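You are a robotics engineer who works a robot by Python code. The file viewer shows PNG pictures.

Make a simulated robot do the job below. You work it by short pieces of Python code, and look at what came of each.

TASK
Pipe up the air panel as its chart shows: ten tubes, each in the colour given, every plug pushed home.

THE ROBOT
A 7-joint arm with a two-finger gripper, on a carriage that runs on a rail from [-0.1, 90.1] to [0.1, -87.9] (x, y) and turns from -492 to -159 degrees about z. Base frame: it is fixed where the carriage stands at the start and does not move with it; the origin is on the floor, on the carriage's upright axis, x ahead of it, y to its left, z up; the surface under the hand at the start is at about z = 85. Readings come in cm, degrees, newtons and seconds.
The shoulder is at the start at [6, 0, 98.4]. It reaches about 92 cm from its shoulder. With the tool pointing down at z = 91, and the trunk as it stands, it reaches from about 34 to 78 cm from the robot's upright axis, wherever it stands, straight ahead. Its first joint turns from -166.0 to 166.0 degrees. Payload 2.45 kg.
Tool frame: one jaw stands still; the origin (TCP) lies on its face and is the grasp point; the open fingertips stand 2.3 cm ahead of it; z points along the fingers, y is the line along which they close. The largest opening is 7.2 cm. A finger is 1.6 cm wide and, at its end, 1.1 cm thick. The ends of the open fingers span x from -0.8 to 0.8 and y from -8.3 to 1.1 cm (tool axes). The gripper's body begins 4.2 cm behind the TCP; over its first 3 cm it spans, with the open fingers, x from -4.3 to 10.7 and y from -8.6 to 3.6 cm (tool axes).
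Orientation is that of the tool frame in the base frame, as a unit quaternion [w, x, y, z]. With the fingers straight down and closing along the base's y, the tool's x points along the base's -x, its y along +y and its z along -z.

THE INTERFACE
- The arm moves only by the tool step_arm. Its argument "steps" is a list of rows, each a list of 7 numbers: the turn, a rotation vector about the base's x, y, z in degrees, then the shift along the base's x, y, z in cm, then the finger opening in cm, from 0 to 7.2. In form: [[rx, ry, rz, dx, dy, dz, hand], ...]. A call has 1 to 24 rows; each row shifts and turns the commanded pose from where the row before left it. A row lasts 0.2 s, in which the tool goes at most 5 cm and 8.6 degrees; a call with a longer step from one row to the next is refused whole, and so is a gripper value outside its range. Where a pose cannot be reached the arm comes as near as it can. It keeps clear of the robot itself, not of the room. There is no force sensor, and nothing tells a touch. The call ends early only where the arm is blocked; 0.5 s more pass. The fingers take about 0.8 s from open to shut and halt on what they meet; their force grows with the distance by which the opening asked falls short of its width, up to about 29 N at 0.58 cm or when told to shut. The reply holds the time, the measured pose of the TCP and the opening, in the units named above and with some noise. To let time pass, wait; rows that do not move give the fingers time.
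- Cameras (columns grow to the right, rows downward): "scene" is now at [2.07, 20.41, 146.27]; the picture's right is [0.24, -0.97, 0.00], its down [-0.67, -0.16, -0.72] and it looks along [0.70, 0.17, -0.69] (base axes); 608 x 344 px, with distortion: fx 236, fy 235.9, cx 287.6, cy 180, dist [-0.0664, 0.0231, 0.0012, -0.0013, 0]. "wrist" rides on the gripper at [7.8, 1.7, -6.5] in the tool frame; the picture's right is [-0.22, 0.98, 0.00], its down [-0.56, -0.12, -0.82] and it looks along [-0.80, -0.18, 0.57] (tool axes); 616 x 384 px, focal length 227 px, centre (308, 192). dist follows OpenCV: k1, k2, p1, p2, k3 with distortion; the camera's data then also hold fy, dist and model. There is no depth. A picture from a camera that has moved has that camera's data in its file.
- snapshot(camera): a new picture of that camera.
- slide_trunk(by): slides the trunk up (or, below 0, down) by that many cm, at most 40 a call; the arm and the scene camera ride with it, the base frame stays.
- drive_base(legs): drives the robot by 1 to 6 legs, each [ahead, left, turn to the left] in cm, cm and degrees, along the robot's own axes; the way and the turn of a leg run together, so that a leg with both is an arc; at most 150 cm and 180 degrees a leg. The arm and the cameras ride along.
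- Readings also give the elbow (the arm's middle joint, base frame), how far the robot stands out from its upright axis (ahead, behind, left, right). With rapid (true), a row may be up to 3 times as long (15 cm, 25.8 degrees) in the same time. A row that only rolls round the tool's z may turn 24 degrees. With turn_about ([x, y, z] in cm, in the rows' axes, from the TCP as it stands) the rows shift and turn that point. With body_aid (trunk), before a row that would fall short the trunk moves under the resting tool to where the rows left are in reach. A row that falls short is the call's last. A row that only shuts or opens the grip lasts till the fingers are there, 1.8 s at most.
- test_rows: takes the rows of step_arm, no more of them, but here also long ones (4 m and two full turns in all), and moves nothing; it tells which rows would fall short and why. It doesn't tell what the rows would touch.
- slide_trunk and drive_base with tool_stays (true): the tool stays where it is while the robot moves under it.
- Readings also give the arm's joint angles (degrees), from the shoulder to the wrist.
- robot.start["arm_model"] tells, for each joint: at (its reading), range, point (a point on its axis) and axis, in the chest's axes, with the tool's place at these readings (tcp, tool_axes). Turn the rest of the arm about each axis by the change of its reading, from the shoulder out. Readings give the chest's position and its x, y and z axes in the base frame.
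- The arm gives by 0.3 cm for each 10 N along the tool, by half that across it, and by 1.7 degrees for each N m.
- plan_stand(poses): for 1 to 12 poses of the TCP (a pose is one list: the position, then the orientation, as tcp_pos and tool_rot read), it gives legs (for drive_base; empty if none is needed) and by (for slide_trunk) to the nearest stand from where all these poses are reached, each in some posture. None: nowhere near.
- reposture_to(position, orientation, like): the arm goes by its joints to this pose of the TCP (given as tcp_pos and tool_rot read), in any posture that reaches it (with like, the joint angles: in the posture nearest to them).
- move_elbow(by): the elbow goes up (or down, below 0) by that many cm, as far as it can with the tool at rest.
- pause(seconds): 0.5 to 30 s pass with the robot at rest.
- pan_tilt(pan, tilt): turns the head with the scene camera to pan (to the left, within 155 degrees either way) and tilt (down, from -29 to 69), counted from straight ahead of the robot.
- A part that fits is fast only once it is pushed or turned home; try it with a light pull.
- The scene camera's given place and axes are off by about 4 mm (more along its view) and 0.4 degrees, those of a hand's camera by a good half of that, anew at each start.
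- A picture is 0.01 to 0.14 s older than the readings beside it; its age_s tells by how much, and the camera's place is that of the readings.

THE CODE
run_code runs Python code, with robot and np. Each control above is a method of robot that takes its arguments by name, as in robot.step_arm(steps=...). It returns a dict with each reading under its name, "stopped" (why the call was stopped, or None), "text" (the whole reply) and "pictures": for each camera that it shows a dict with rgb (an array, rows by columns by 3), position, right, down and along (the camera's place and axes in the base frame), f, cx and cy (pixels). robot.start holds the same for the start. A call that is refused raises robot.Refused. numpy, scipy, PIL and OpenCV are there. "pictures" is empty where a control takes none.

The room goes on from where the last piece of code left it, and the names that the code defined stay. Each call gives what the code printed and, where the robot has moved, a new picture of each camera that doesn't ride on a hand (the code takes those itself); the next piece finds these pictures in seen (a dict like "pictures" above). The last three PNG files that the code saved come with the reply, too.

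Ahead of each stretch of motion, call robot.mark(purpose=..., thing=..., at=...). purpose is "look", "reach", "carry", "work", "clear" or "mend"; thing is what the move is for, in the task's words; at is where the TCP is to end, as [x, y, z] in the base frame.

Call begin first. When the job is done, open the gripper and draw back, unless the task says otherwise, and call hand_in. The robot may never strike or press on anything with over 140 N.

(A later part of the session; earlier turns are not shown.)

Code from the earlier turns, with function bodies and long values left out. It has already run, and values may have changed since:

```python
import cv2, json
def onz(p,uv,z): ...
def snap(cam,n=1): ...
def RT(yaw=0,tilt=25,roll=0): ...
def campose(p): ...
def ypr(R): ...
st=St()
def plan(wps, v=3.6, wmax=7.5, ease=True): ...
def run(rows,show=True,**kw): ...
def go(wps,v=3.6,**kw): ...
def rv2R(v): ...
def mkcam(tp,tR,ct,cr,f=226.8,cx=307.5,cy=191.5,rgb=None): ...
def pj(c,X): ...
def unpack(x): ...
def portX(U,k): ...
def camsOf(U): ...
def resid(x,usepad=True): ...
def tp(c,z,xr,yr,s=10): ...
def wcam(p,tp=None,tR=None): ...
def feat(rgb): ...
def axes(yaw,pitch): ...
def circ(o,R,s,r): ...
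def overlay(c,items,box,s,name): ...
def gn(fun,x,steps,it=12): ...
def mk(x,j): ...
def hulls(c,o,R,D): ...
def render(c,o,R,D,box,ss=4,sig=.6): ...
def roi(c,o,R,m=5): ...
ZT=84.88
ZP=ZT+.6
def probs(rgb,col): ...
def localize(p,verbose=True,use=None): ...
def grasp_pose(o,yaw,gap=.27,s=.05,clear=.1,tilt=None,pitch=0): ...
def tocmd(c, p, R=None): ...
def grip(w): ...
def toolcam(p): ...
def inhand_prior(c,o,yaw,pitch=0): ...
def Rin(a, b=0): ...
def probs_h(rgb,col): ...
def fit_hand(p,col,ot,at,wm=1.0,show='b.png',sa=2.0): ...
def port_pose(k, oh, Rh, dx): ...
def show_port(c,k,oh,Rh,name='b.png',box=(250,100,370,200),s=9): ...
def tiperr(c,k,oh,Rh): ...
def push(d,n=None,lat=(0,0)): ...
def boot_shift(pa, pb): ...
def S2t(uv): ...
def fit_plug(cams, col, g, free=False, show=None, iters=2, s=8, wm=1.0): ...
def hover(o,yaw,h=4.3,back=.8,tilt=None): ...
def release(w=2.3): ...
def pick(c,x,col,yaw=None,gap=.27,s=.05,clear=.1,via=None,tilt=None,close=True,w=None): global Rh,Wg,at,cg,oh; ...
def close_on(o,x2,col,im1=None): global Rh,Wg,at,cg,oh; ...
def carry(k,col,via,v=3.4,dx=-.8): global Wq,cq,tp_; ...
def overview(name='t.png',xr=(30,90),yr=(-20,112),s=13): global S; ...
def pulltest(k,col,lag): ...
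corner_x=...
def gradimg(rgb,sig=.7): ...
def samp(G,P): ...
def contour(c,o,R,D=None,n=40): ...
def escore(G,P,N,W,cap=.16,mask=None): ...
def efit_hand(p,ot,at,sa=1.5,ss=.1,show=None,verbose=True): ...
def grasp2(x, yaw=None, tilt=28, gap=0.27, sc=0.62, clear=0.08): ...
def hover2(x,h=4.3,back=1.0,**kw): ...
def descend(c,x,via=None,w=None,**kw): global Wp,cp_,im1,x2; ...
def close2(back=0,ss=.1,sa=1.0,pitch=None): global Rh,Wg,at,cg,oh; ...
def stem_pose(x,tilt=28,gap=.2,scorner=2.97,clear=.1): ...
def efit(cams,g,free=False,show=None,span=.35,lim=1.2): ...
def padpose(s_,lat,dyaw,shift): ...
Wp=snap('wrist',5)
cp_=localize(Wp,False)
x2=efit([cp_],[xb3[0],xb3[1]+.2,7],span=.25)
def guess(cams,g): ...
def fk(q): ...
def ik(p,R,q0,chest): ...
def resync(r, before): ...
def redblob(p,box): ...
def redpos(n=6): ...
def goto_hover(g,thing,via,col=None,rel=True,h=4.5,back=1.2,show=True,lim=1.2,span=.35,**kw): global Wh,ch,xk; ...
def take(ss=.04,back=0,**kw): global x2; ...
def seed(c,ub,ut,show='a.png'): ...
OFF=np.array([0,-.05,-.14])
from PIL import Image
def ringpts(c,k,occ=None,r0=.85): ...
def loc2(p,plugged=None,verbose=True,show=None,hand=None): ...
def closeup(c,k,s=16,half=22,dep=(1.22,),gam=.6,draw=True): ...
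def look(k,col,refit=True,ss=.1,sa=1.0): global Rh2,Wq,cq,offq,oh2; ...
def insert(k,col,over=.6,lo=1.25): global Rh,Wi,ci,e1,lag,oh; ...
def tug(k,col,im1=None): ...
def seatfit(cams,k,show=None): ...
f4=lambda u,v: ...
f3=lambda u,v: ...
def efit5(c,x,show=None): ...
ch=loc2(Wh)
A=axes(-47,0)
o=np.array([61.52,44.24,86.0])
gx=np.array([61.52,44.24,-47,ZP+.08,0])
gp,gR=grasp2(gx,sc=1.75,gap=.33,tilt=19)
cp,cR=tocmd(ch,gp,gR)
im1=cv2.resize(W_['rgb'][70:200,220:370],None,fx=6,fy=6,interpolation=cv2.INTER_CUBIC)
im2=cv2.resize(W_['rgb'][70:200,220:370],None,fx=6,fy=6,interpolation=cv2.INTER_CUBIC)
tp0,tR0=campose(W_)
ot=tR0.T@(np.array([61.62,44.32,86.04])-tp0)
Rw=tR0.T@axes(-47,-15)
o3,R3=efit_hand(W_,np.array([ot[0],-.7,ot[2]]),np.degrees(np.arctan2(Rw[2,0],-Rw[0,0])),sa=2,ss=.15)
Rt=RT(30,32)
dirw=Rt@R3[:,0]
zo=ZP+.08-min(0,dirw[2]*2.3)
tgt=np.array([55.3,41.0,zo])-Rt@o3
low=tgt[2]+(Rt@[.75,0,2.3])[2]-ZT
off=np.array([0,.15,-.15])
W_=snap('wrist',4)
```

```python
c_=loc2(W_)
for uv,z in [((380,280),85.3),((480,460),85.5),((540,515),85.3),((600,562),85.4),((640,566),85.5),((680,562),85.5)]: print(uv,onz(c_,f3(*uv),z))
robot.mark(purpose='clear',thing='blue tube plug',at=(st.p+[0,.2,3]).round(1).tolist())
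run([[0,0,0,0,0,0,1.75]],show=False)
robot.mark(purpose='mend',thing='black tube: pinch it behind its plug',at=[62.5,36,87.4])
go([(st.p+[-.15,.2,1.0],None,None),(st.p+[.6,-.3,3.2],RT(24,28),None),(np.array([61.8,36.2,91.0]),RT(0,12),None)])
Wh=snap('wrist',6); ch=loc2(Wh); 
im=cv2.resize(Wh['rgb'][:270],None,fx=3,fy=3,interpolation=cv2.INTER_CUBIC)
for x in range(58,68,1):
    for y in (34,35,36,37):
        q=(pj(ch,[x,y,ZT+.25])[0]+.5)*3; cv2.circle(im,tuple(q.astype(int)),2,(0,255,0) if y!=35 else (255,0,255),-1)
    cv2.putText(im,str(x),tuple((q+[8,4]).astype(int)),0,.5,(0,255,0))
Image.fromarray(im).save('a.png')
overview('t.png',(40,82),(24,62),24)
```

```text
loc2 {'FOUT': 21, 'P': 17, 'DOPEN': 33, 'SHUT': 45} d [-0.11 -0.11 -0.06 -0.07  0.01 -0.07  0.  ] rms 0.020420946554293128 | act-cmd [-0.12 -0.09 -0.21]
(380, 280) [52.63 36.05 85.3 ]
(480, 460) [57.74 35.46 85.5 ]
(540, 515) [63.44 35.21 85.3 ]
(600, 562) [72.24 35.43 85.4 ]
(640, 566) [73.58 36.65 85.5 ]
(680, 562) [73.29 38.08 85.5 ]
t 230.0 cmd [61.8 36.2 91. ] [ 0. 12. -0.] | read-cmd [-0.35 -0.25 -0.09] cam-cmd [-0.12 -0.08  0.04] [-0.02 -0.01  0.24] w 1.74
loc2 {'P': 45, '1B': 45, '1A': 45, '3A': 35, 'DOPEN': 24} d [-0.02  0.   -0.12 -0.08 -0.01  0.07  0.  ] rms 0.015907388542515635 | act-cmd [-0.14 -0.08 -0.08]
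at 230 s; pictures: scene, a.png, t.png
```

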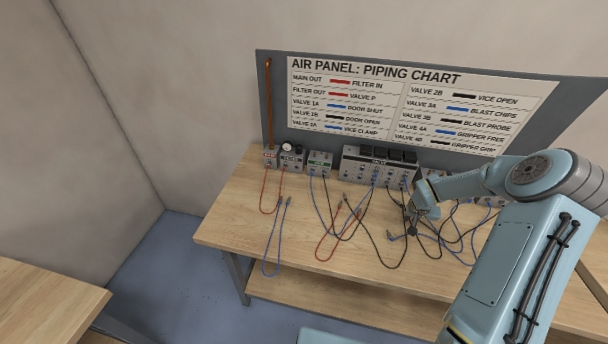

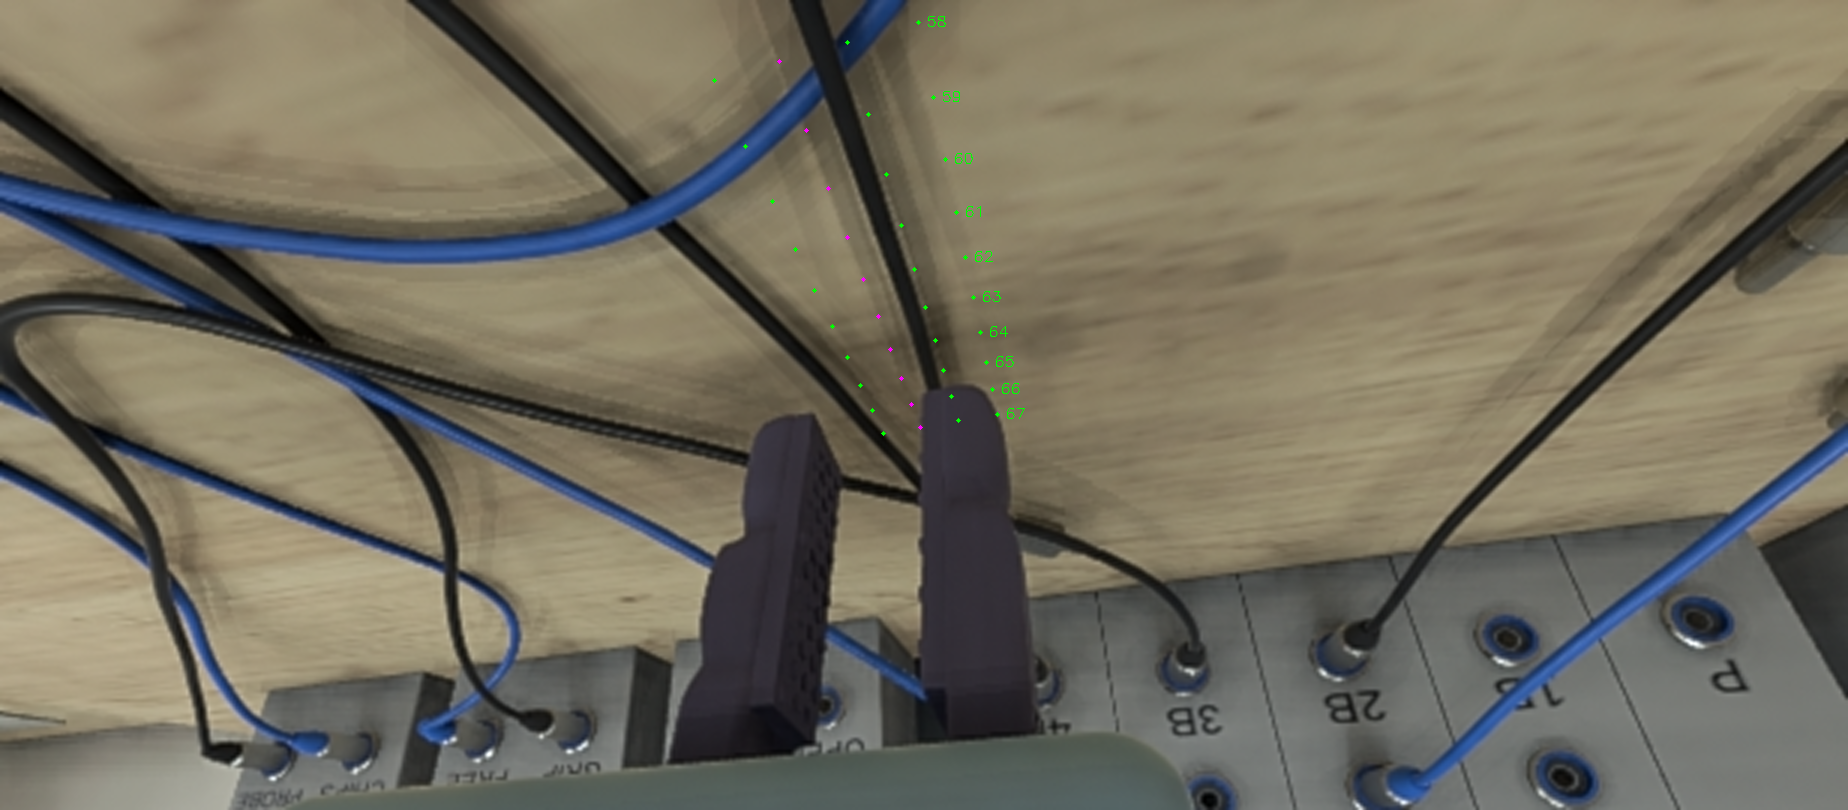

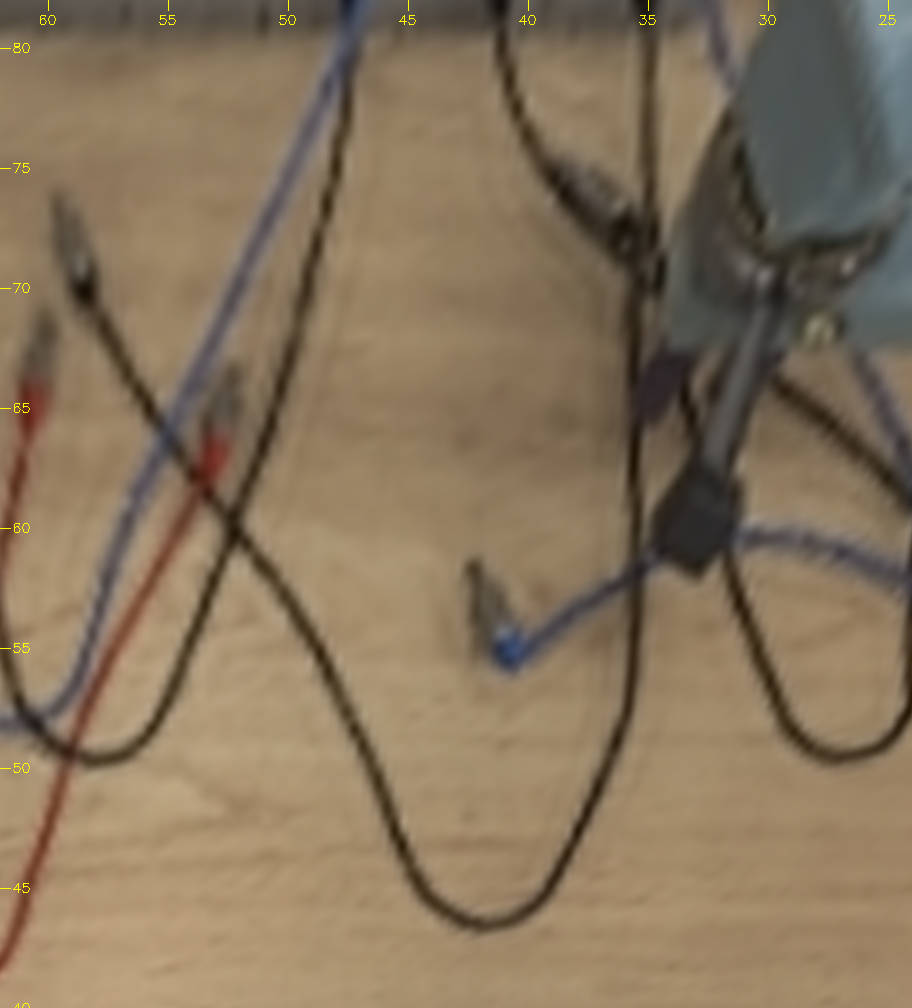

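```python
zt=ZT+.1+2.3*np.cos(np.radians(12))+.75*np.sin(np.radians(12))
gp=np.array([62.4,36.25,zt]); cp,cR=tocmd(ch,gp,RT(0,12))
go([(cp+[-.1,0,1.6],cR,None),(cp,cR,None)],v=1.8)
r=grip(0)
assert .12<r['width']<.5
robot.mark(purpose='mend',thing='black tube: draw its plug out from under 3B and 4B',at=[53.5,36.5,87.6])
p0=st.p.copy()
go([(p0+[-1.5,.1,1.3],None,None),(p0+[-7.5,.2,1.3],RT(14,12),None),(p0+[-9,.0,.45],RT(16,12),None)],v=1.6)
Wh=snap('wrist',5); ch=loc2(Wh); Image.fromarray(cv2.resize(Wh['rgb'][:270],None,fx=3,fy=3,interpolation=cv2.INTER_CUBIC)).save('a.png')
overview('t.png',(36,82),(24,62),24)
```

```text
t 231.1 cmd [62.54 36.33 87.47] [-0.06 12.   -0.15] | read-cmd [-0.09 -0.   -0.02] cam-cmd [-0.17 -0.04 -0.01] [ 0.15  0.22 -0.16] w 1.81
t 231.6 cmd [62.54 36.33 87.47] [-0.06 12.   -0.15] | read-cmd [-0.09 -0.02 -0.02] cam-cmd [-0.13  0.06  0.07] [0.09 0.21 0.21] w 0.26
t 233.6 cmd [53.54 36.33 87.92] [16. 12. -0.] | read-cmd [-0.3  -0.   -0.17] cam-cmd [-0.19  0.14 -0.11] [-0.17 -0.04 -0.12] w 0.26
loc2 {'FOUT': 21, 'P': 32, '1B': 34, '1A': 43} d [ 0.04 -0.22 -0.06 -0.04 -0.   -0.   -0.  ] rms 0.02651678234501578 | act-cmd [-0.14 -0.08 -0.18]
at 234 s; pictures: scene, a.png, t.png
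```

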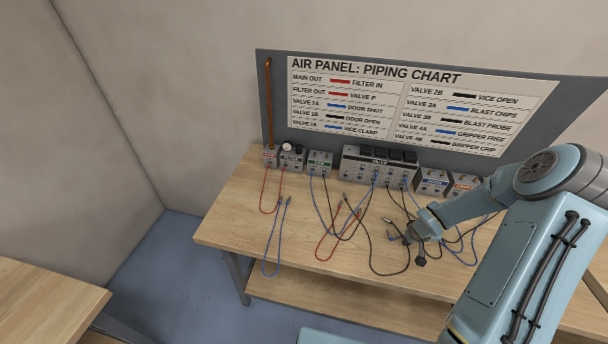

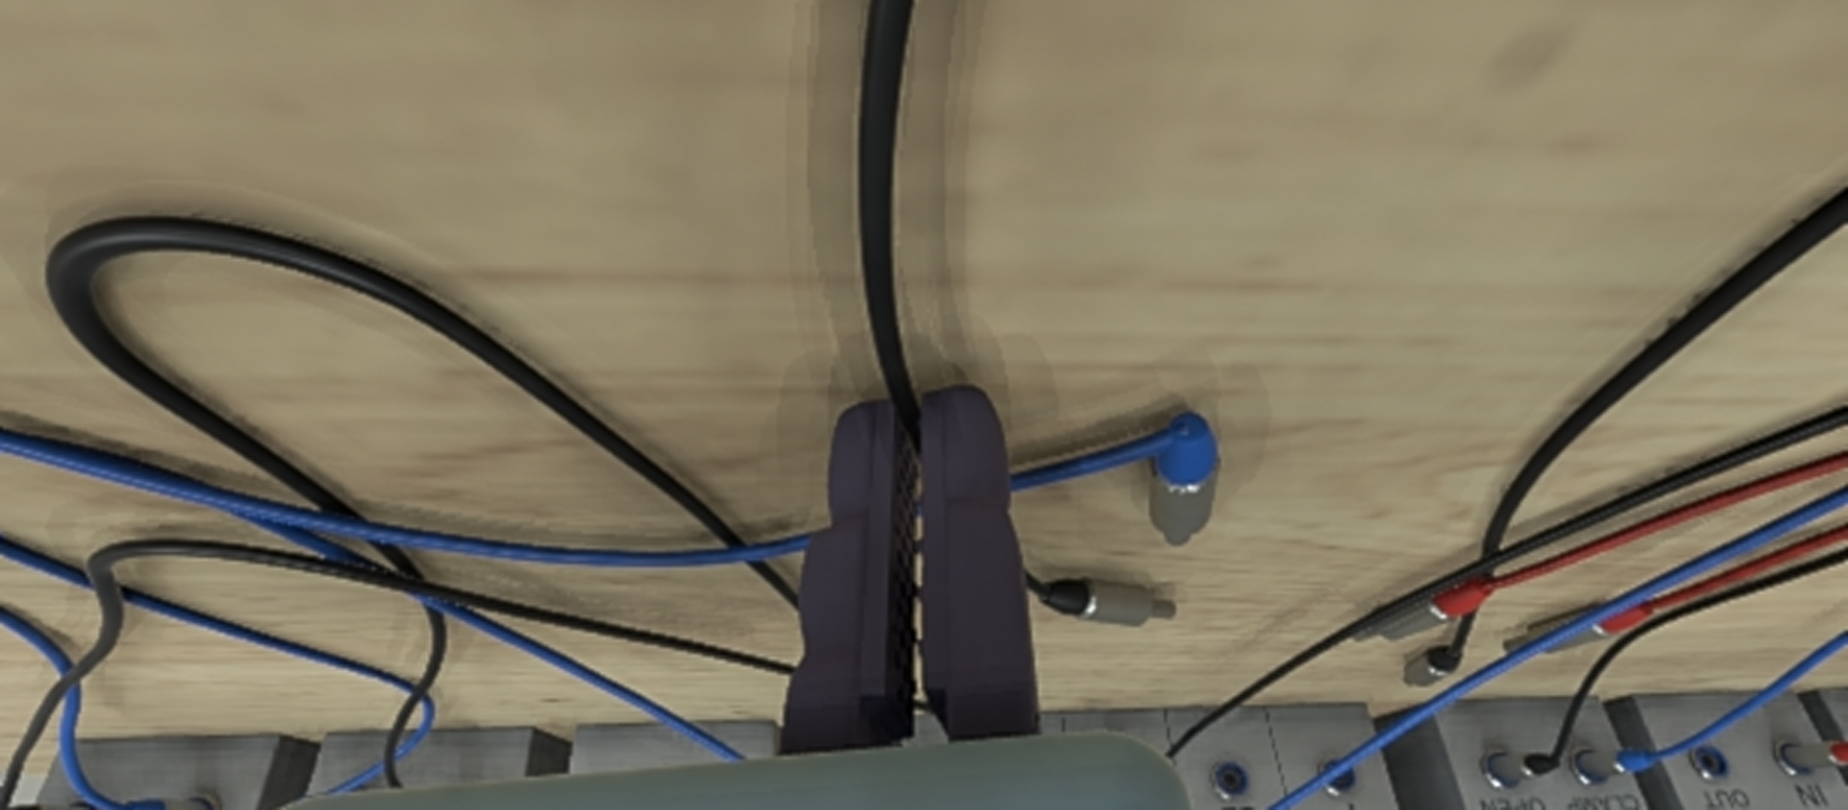

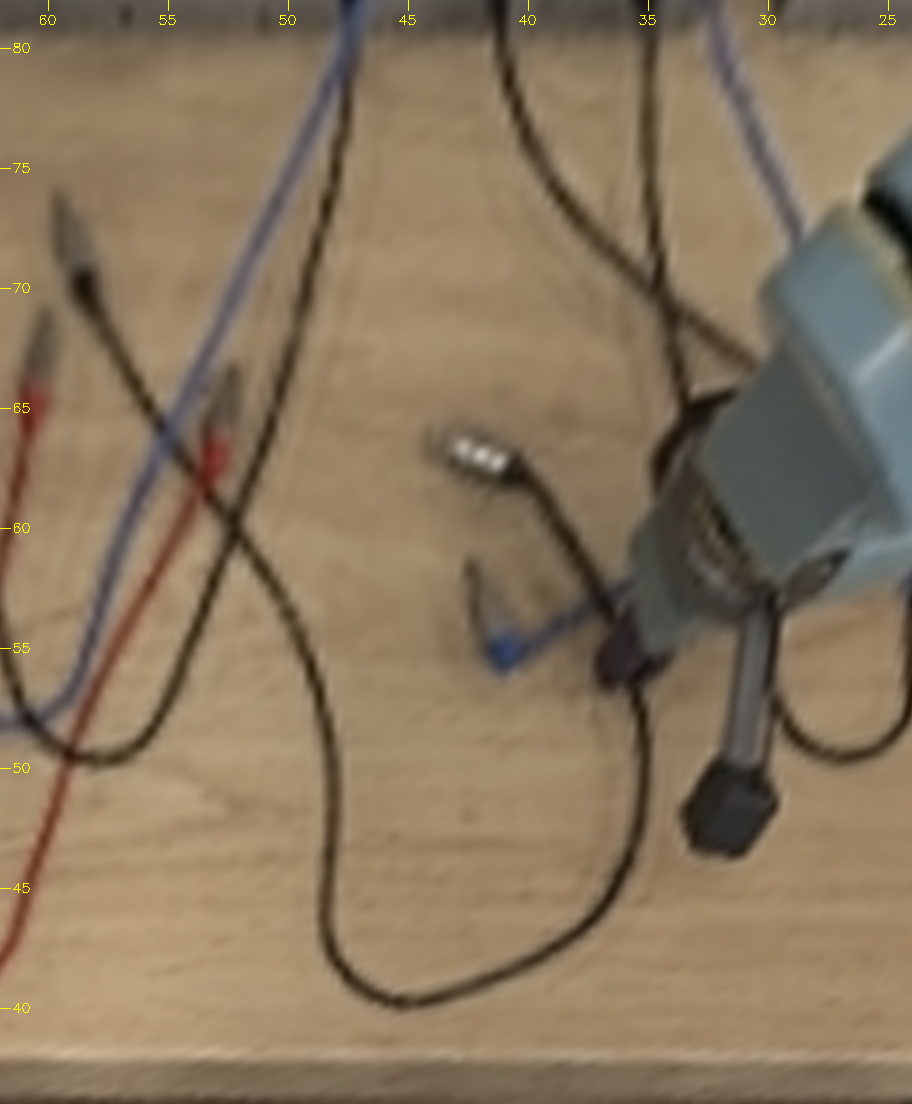

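```python
robot.mark(purpose='clear',thing='black tube',at=(st.p+[0,.3,3]).round(1).tolist())
run([[0,0,0,0,.25,-.2,2.3]],show=False)
run([[0,0,0,0,0,0,2.3]],show=False)
Wh=snap('wrist',5); ch=loc2(Wh); Image.fromarray(cv2.resize(Wh['rgb'][:270],None,fx=3,fy=3,interpolation=cv2.INTER_CUBIC)).save('a.png')
overview('t.png',(36,82),(24,62),24)
```

```text
loc2 {'FOUT': 18, 'P': 33, '1B': 35, '1A': 45} d [ 0.01 -0.19  0.   -0.06 -0.    0.01 -0.01] rms 0.025265618385375978 | act-cmd [-0.06 -0.1  -0.22]
at 235 s; pictures: scene, a.png, t.png
```

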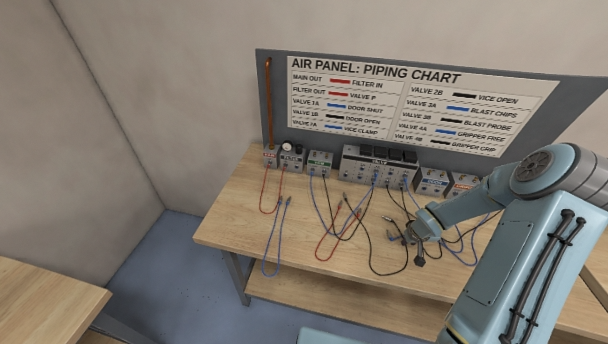

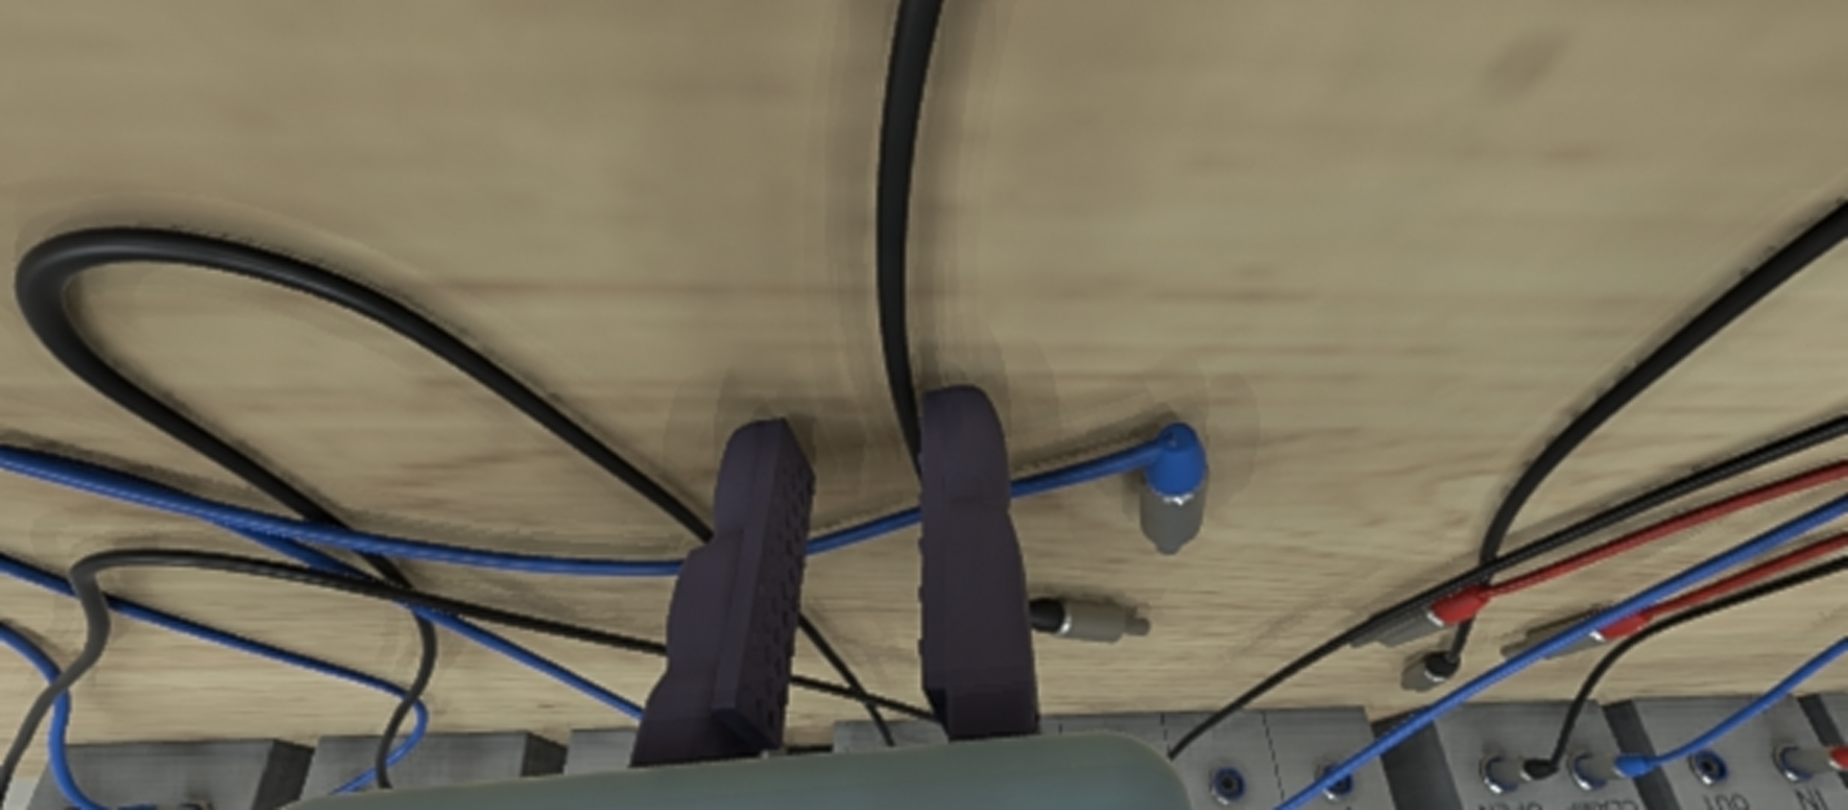

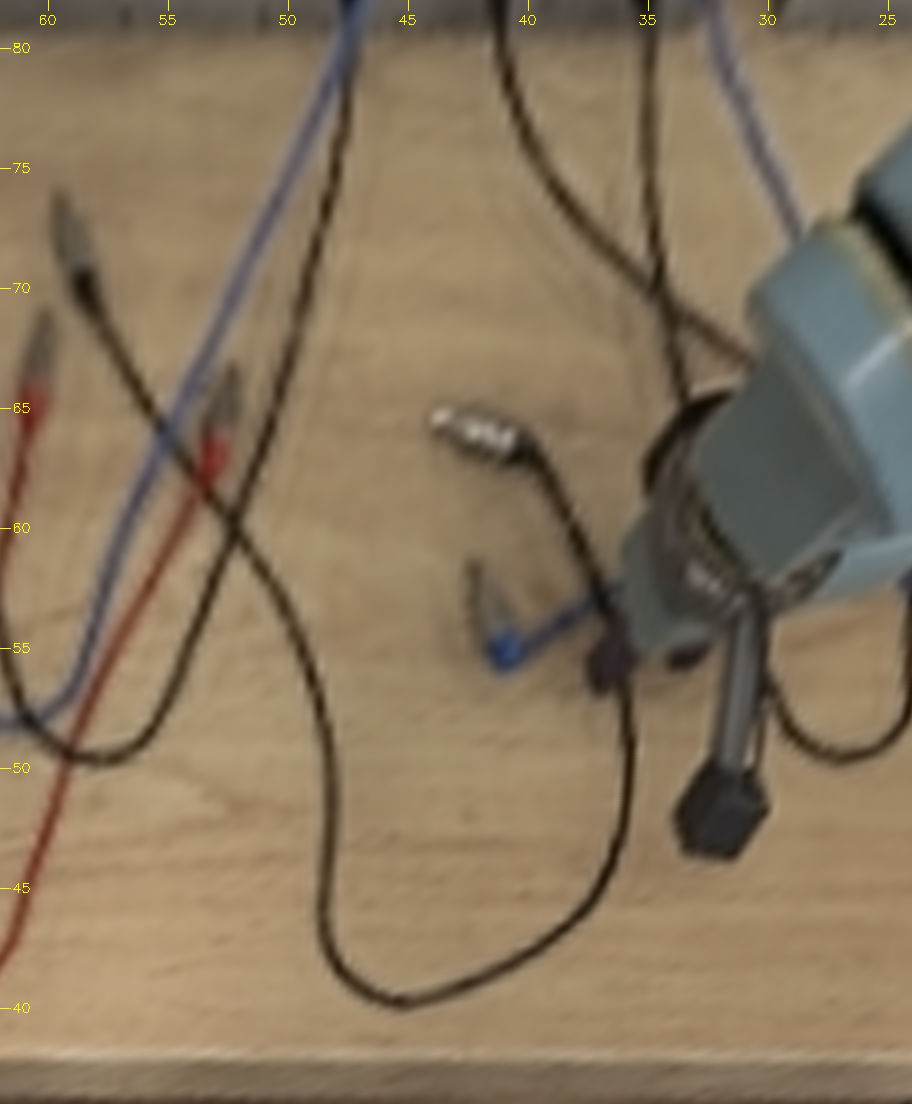

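```python
x=seed(ch,f3(1060,616),f3(1148,627),None)
assert abs(x[0]-63.5)<1.2 and abs(x[2]-67)<12
print(robot.test_rows(steps=plan([(st.p+[.3,0,3],None,None),(hover2(x[:3],h=4.5,back=1.2)[0]-OFF,RT(x[2],28),None)])[:24])['text'])
goto_hover(list(x[:3]),'black tube plug for DOOR OPEN',via=[(st.p+[.3,.0,2.8],None)],rel=False)
```

```text
efit [63.09 40.85 68.49 85.48  0.  ] -100.5
every row is in reach
t 237.2 cmd [61.78 40.08 91.98] [68.49 28.   -0.  ] | read-cmd [-0.18 -0.13 -0.16] cam-cmd [-0.16 -0.1  -0.23] [-0.08  0.19  0.19] w 2.25
loc [] d [0. 0. 0. 0. 0. 0.] res [] | act-cmd [-0.16 -0.1  -0.23] [-0.08  0.19  0.19]
efit [63.36 39.76 78.65 85.48  0.  ] -54.1
at 237 s; pictures: scene, a.png
```

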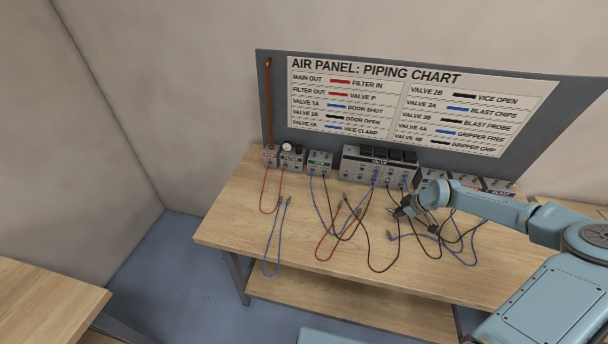

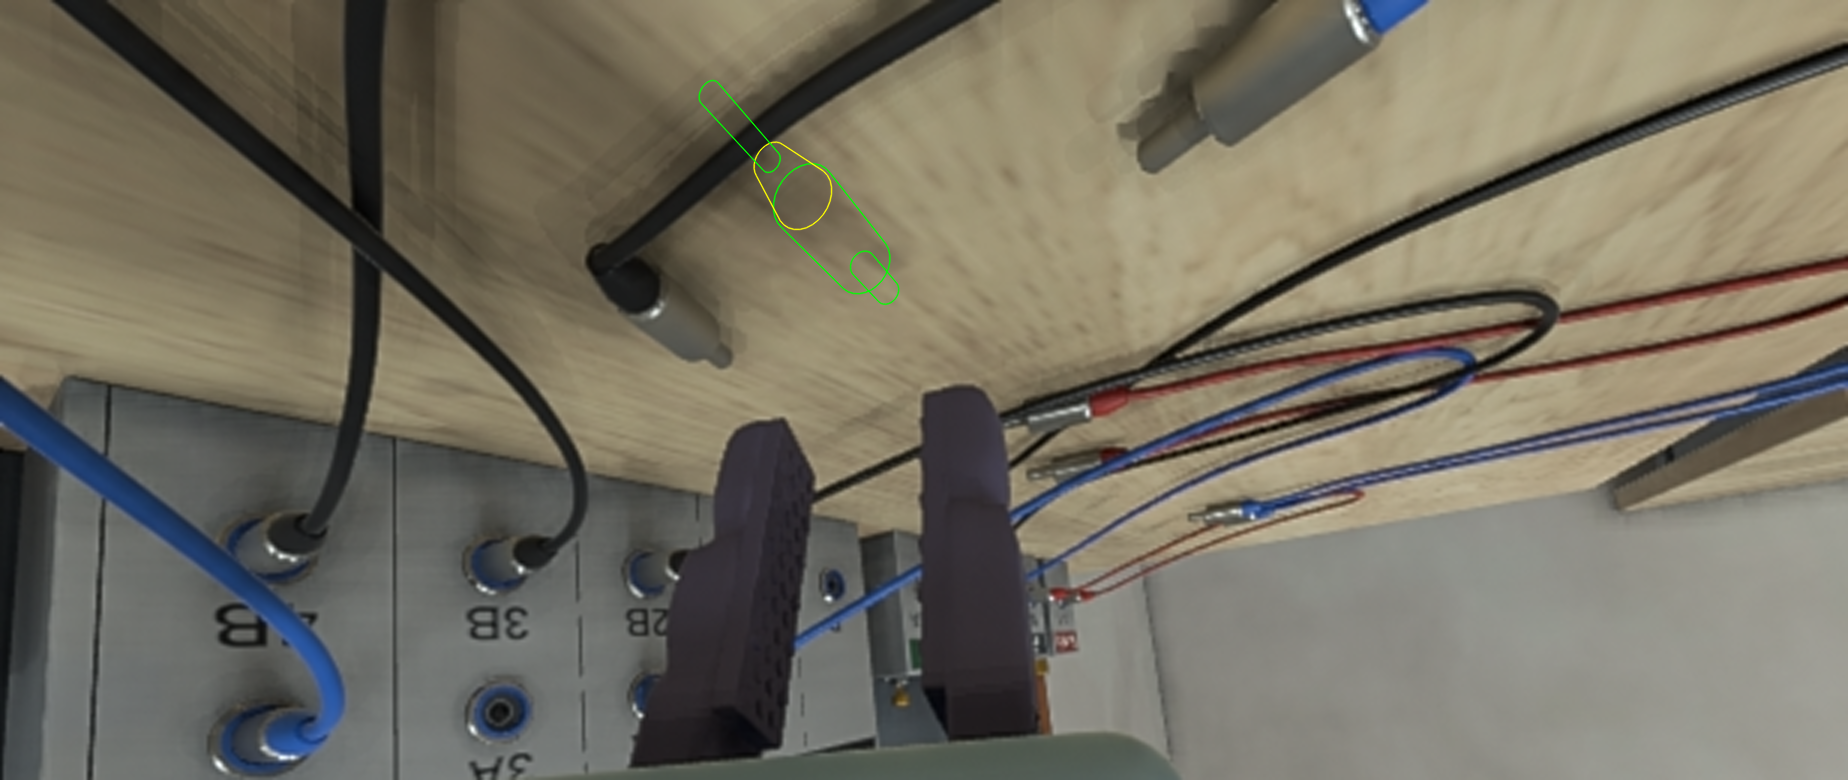

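```python
Wh=snap('wrist',6); ch=loc2(Wh)
xk=seed(ch,f3(640,295),f3(724,358))
gp,gR=grasp2(xk); print(gp,corner_x(gp,gR))
```

```text
loc2 {'P': 28, '3A': 45, '4A': 11} d [ 0.14 -0.3   0.   -0.11 -0.   -0.03  0.  ] rms 0.017277857595472398 | act-cmd [-0.01 -0.39 -0.23]
efit [67.9  39.17 70.23 85.48  0.  ] -140.5
[67.02 39.44 87.34] 74.78648852715564
at 237 s; pictures: a.png
```

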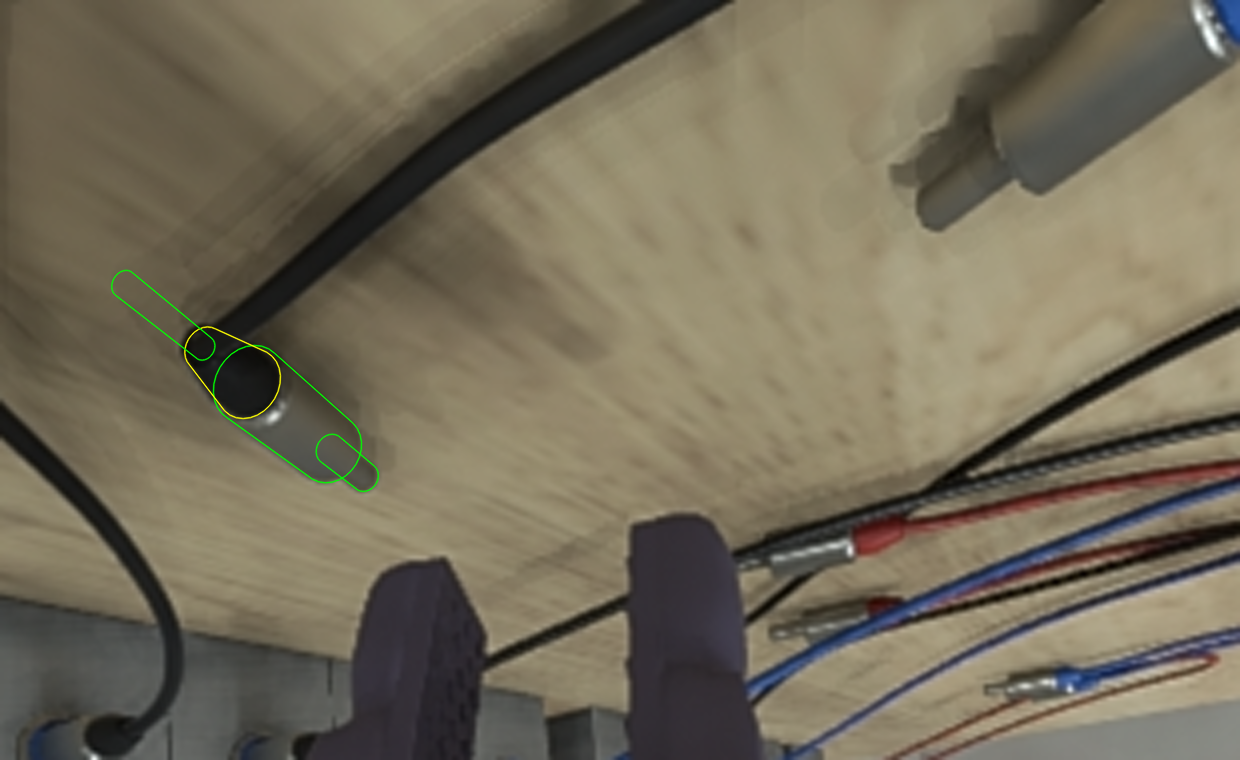

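```python
robot.mark(purpose='reach',thing='black tube plug for DOOR OPEN',at=gp.round(1).tolist())
def descend(c,x,via=None,w=None,**kw):
    global Wp,cp_,x2,im1
    gp,gR=grasp2(x,**kw); cp,cR=tocmd(c,gp,gR); cx=corner_x(gp,gR); print('grasp',gp,'body corner x',round(cx,2))
    assert cx<80.95
    go((via(cp,cR) if via else [(cp+[0,0,2.0]-axes(ypr(gR)[0],0)[:,0]*.15,cR,w)])+[(cp,cR,w)],v=1.8,show=False)
    Wp=snap('wrist',5); cp_=loc2(Wp,verbose=False)
    x2=efit([c,cp_],x,free=True,span=.15); o=np.array([x2[0],x2[1],x2[3]])
    ot_=cp_['tR'].T@(o-cp_['tp']); print('before closing: plug in tool',ot_,'finger corner over table',round(cp_['tp'][2]+(cp_['tR']@[.75,0,2.3])[2]-ZT,2))
    im1=overlay(cp_,[(o,axes(x2[2],x2[4]))],(235,85,345,185),8,'g.png')
    globals()['ot_last']=ot_
    return np.linalg.norm(x2[:2]-x[:2])<.35 and abs(x2[2]-x[2])<5 and -1.5<ot_[1]<-.55 and abs(ot_[0]-.82)<.2 and abs(ot_[2]-1.72)<.17
print(take(via=lambda cp,cR:[(cp+[-.6,0,3.8],cR,None),(cp+[0,0,1.8],cR,None)]))
```

```text
grasp [67.02 39.44 87.34] body corner x 74.79
efit [67.52 38.92 68.41 85.69 -0.57] -250.7
before closing: plug in tool [ 1.24 -0.9   1.37] finger corner over table 0.22
NOT CLOSED
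False
at 239 s; pictures: scene, g.png
```

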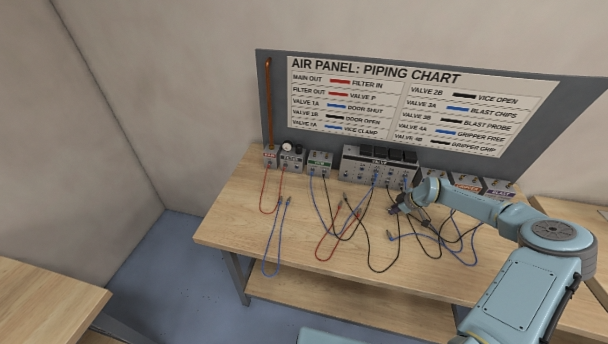

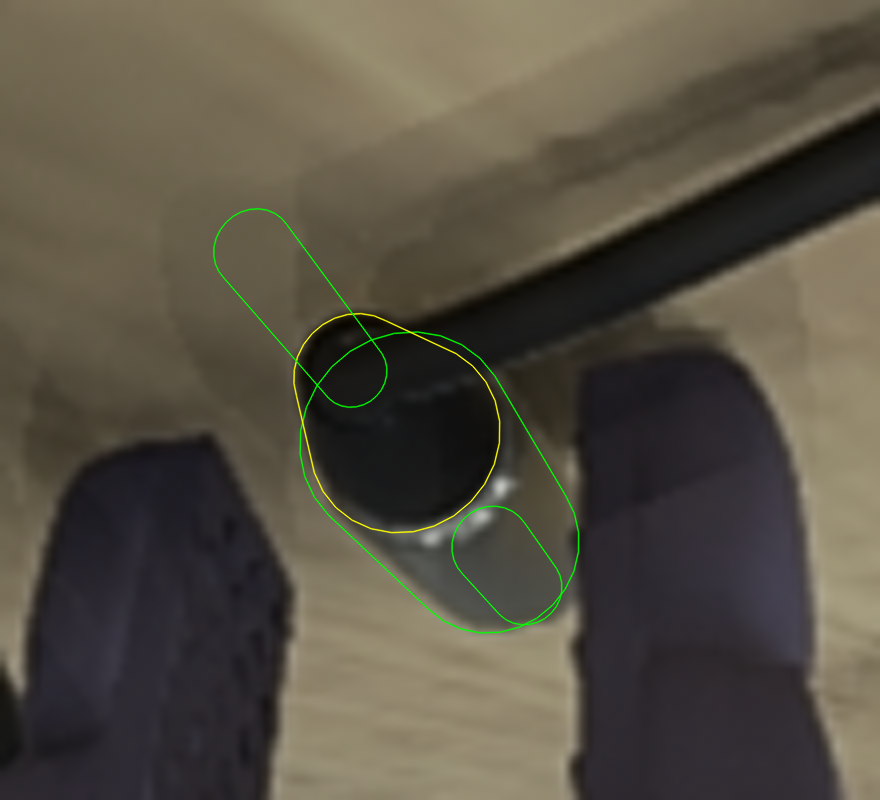

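```python
W_=snap('wrist',10)
for c in (wcam(W_),loc2(W_),cp_):
    x=efit([c],[67.7,39.1,69],span=.15); o=np.array([x[0],x[1],ZP])
    print(c['tp'],ypr(c['tR']),'ot',c['tR'].T@(o-c['tp']))
c=wcam(W_); Rw=c['tR'].T@axes(69,0)
o3,R3=efit_hand(W_,np.array([1.0,-.92,1.62]),np.degrees(np.arctan2(Rw[2,0],-Rw[0,0])),sa=.5,ss=.4,show='g.png')
print(st.p,st.last['tcp_pos'])
```

```text
loc2 {'3A': 12, '4B': 13} d [-0.13 -0.19 -0.06 -0.23 -0.01  0.01  0.  ] rms 0.08488681316138728 | act-cmd [-0.19 -0.17 -0.09]
efit [68.05 39.73 68.73 85.48  0.  ] -123.0
[66.97 39.86 87.55] [70.12 27.96  0.  ] ot [ 0.75 -1.06  1.94]
efit [67.83 39.4  68.99 85.48  0.  ] -123.3
[66.84 39.67 87.49] [70.12 27.75 -0.09] ot [ 0.86 -1.02  1.82]
efit [67.79 39.36 68.15 85.48  0.  ] -122.3
[66.83 39.66 87.48] [70.12 27.9  -0.03] ot [ 0.89 -1.01  1.79]
ehand [-0.33  0.04  0.07 -0.06 -0.03] -126.8 o [ 1.26 -0.88  1.41] tip [-1.86 -0.89  3.05]
[67.03 39.83 87.58] [66.84, 39.88, 87.58]
at 239 s; pictures: g.png
```

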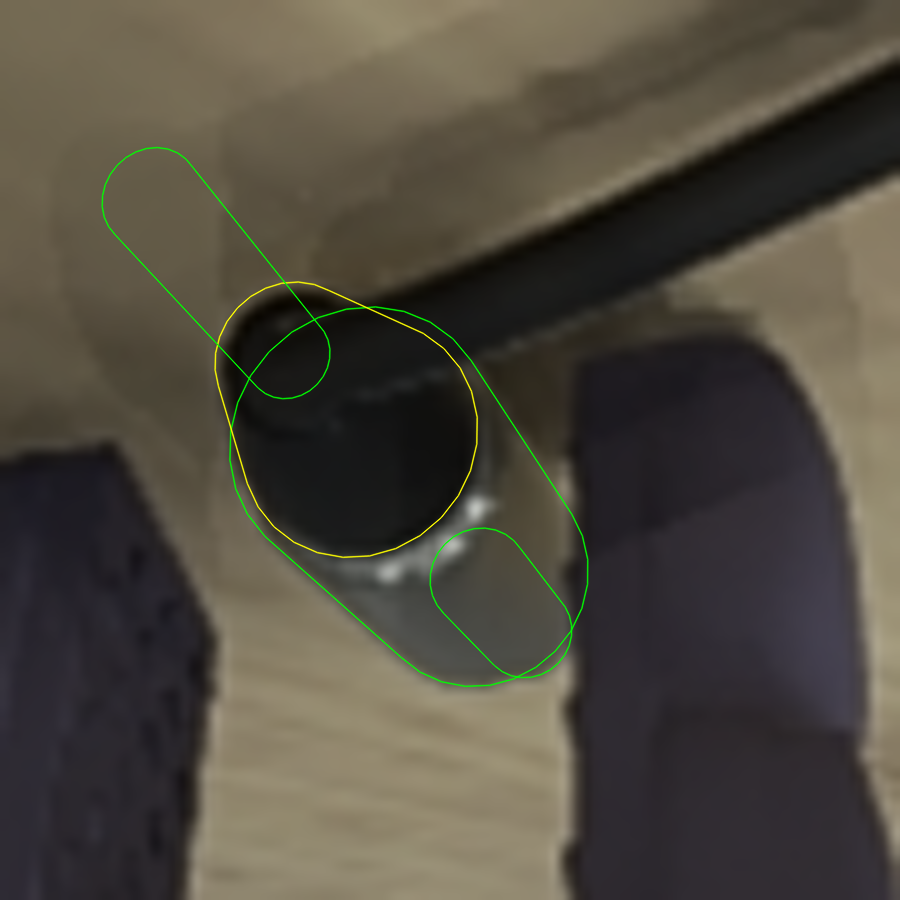

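```python
A=axes(70,0); d=-.2*A[:,0]-.1*A[:,1]+[0,0,-.06]
run([[0,0,0,*d,st.w]],show=False); r=grip(0)
Wg=snap('wrist',8); cg=wcam(Wg); Rw=cg['tR'].T@axes(ypr(cg['tR'])[0],0)
oh,Rh=efit_hand(Wg,np.array([.86,-.70,1.69]),np.degrees(np.arctan2(Rw[2,0],-Rw[0,0])),sa=.6,ss=.15,show='g.png'); oh[1]=(oh[1]-.7)/2
```

```text
t 240.2 cmd [67.06 39.61 87.52] [70.35 27.91 -0.14] | read-cmd [-0.19  0.08 -0.03] cam-cmd [-0.06  0.03 -0.04] [-0.21  0.23  0.25] w 1.12
ehand [-0.11  0.01  0.02 -0.4  -0.13] -89.4 o [ 0.95 -0.69  1.62] tip [-2.16 -0.69  3.26]
at 240 s; pictures: scene, g.png
```

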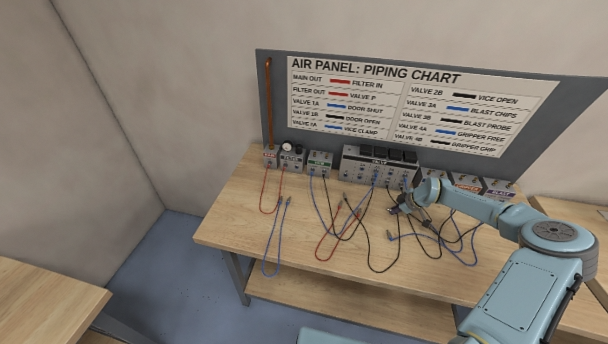

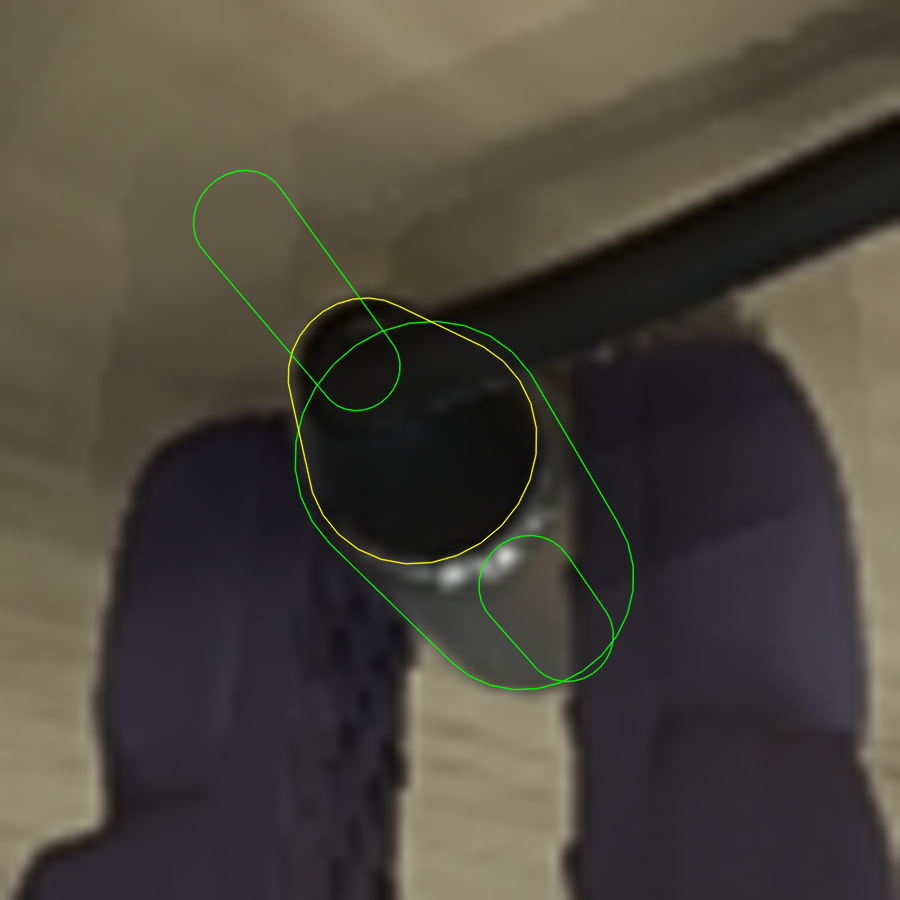

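```python
Rp=Rh.T.copy()
carry('DOPEN','black',via=[(st.p+[-.6,0,3],None),(np.array([65.5,35.5,96.]),RT(38,28)),(np.array([71.5,28.3,95.5]),Rp)])
overview('t.png',(36,82),(14,62),20)
```

```text
t 243.6 cmd [76.64 28.   90.88] [ 0.13 27.75  0.  ] | read-cmd [-0.29 -0.05 -0.14] cam-cmd [-0.29  0.05 -0.21] [-0.11  0.11  0.09] w 1.12
loc2 {'3A': 23, '4B': 15, '4A': 23, 'SHUT': 45} d [ 0.16 -0.09 -0.01 -0.07 -0.    0.   -0.01] rms 0.008180616806169317 | act-cmd [-0.13 -0.05 -0.22]
ehand [ 0.01  0.01 -0.02 -1.47 -0.22] -115.6 o [ 0.95 -0.68  1.64] tip [-2.2  -0.69  3.19]
tip-port [-0.92 -0.   -0.08] yaw,pitch [-0.11  0.11]
tip-port [-0.92  0.   -0.01] yaw,pitch [-0.2   1.58]
at 244 s; pictures: scene, b.png, t.png
```

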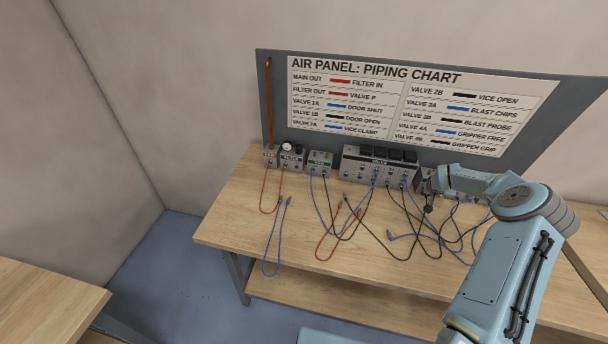

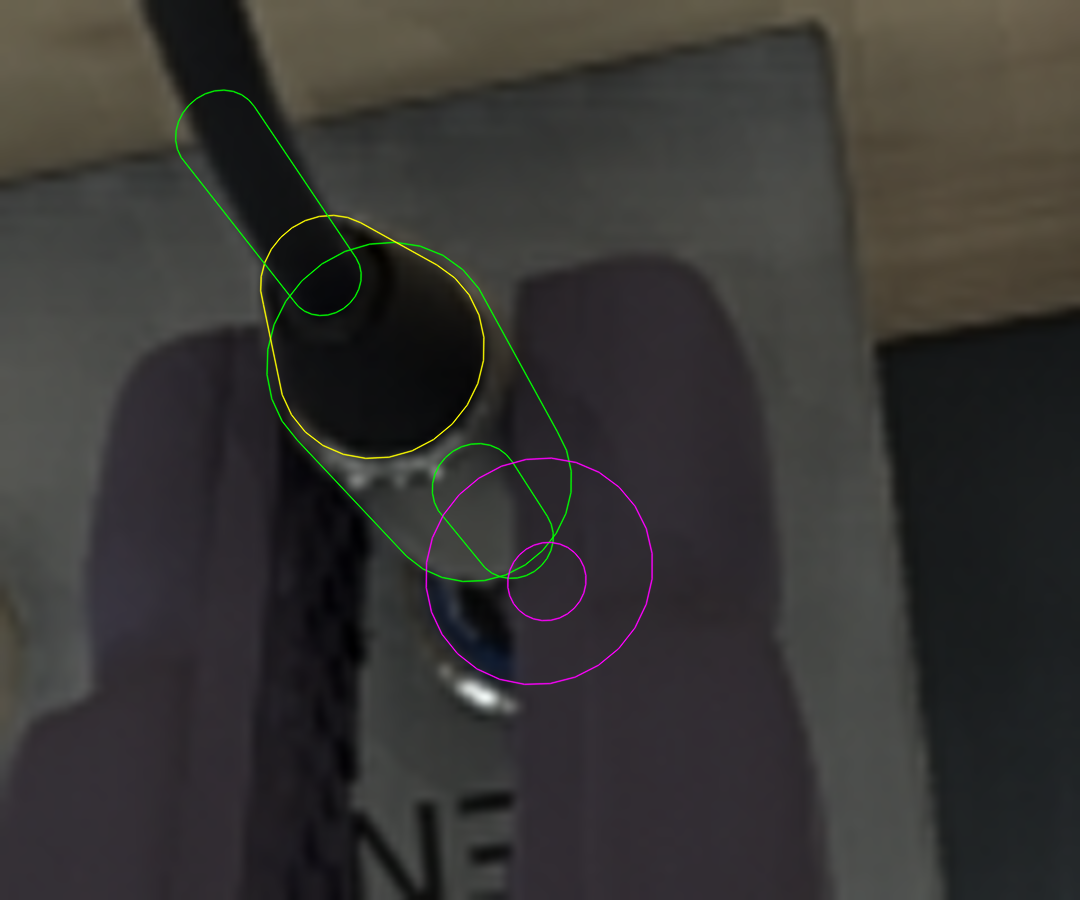

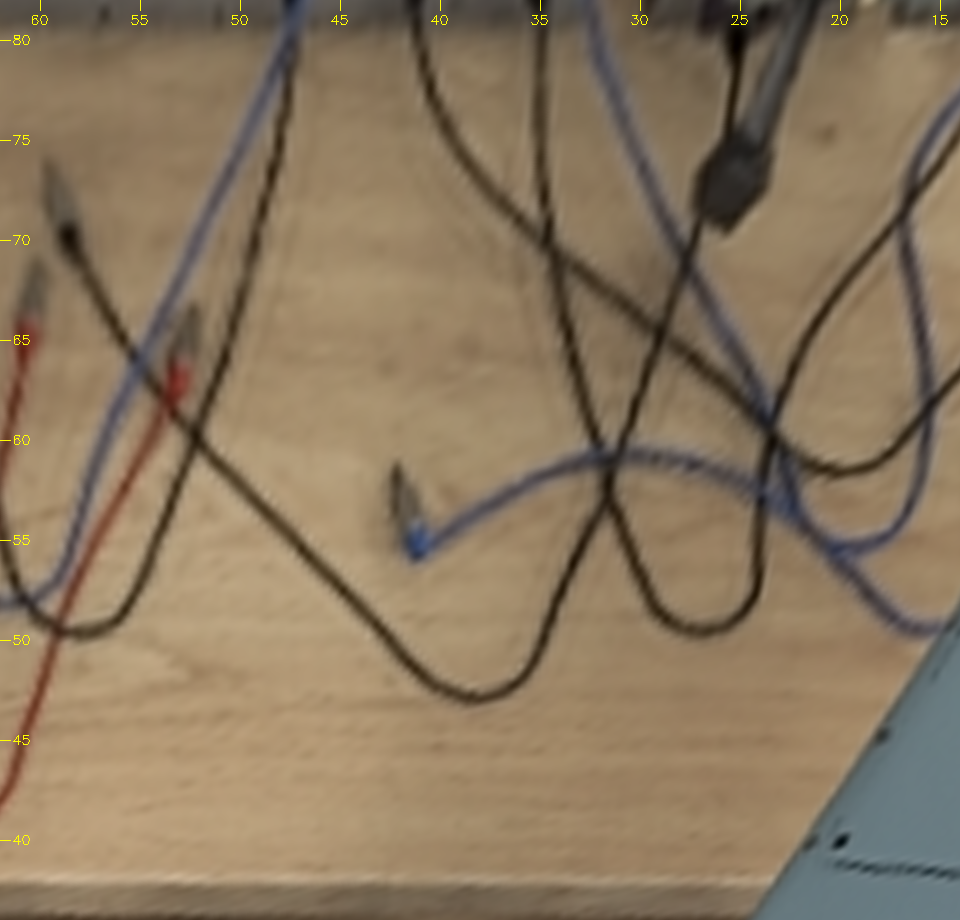

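```python
print(insert('DOPEN','black'))
overview('t.png',(36,82),(24,72),20)
```

```text
tip-port [-0.92 -0.   -0.08] yaw,pitch [-0.11  0.11]
tip-port [ 1.33 -0.02 -0.02] yaw,pitch [-0.31 -0.86]
ehand [ 0.    0.01 -0.02 -1.52 -0.42] -125.0 o [ 0.96 -0.69  1.63] tip [-2.2  -0.71  3.19]
lag 0.74 tilt change -0.97 slip -0.0 n ports 3
tip-port [ 1.32 -0.01 -0.01] yaw,pitch [-0.08 -0.12]
HOME
True
at 246 s; pictures: scene, i.png, t.png
```

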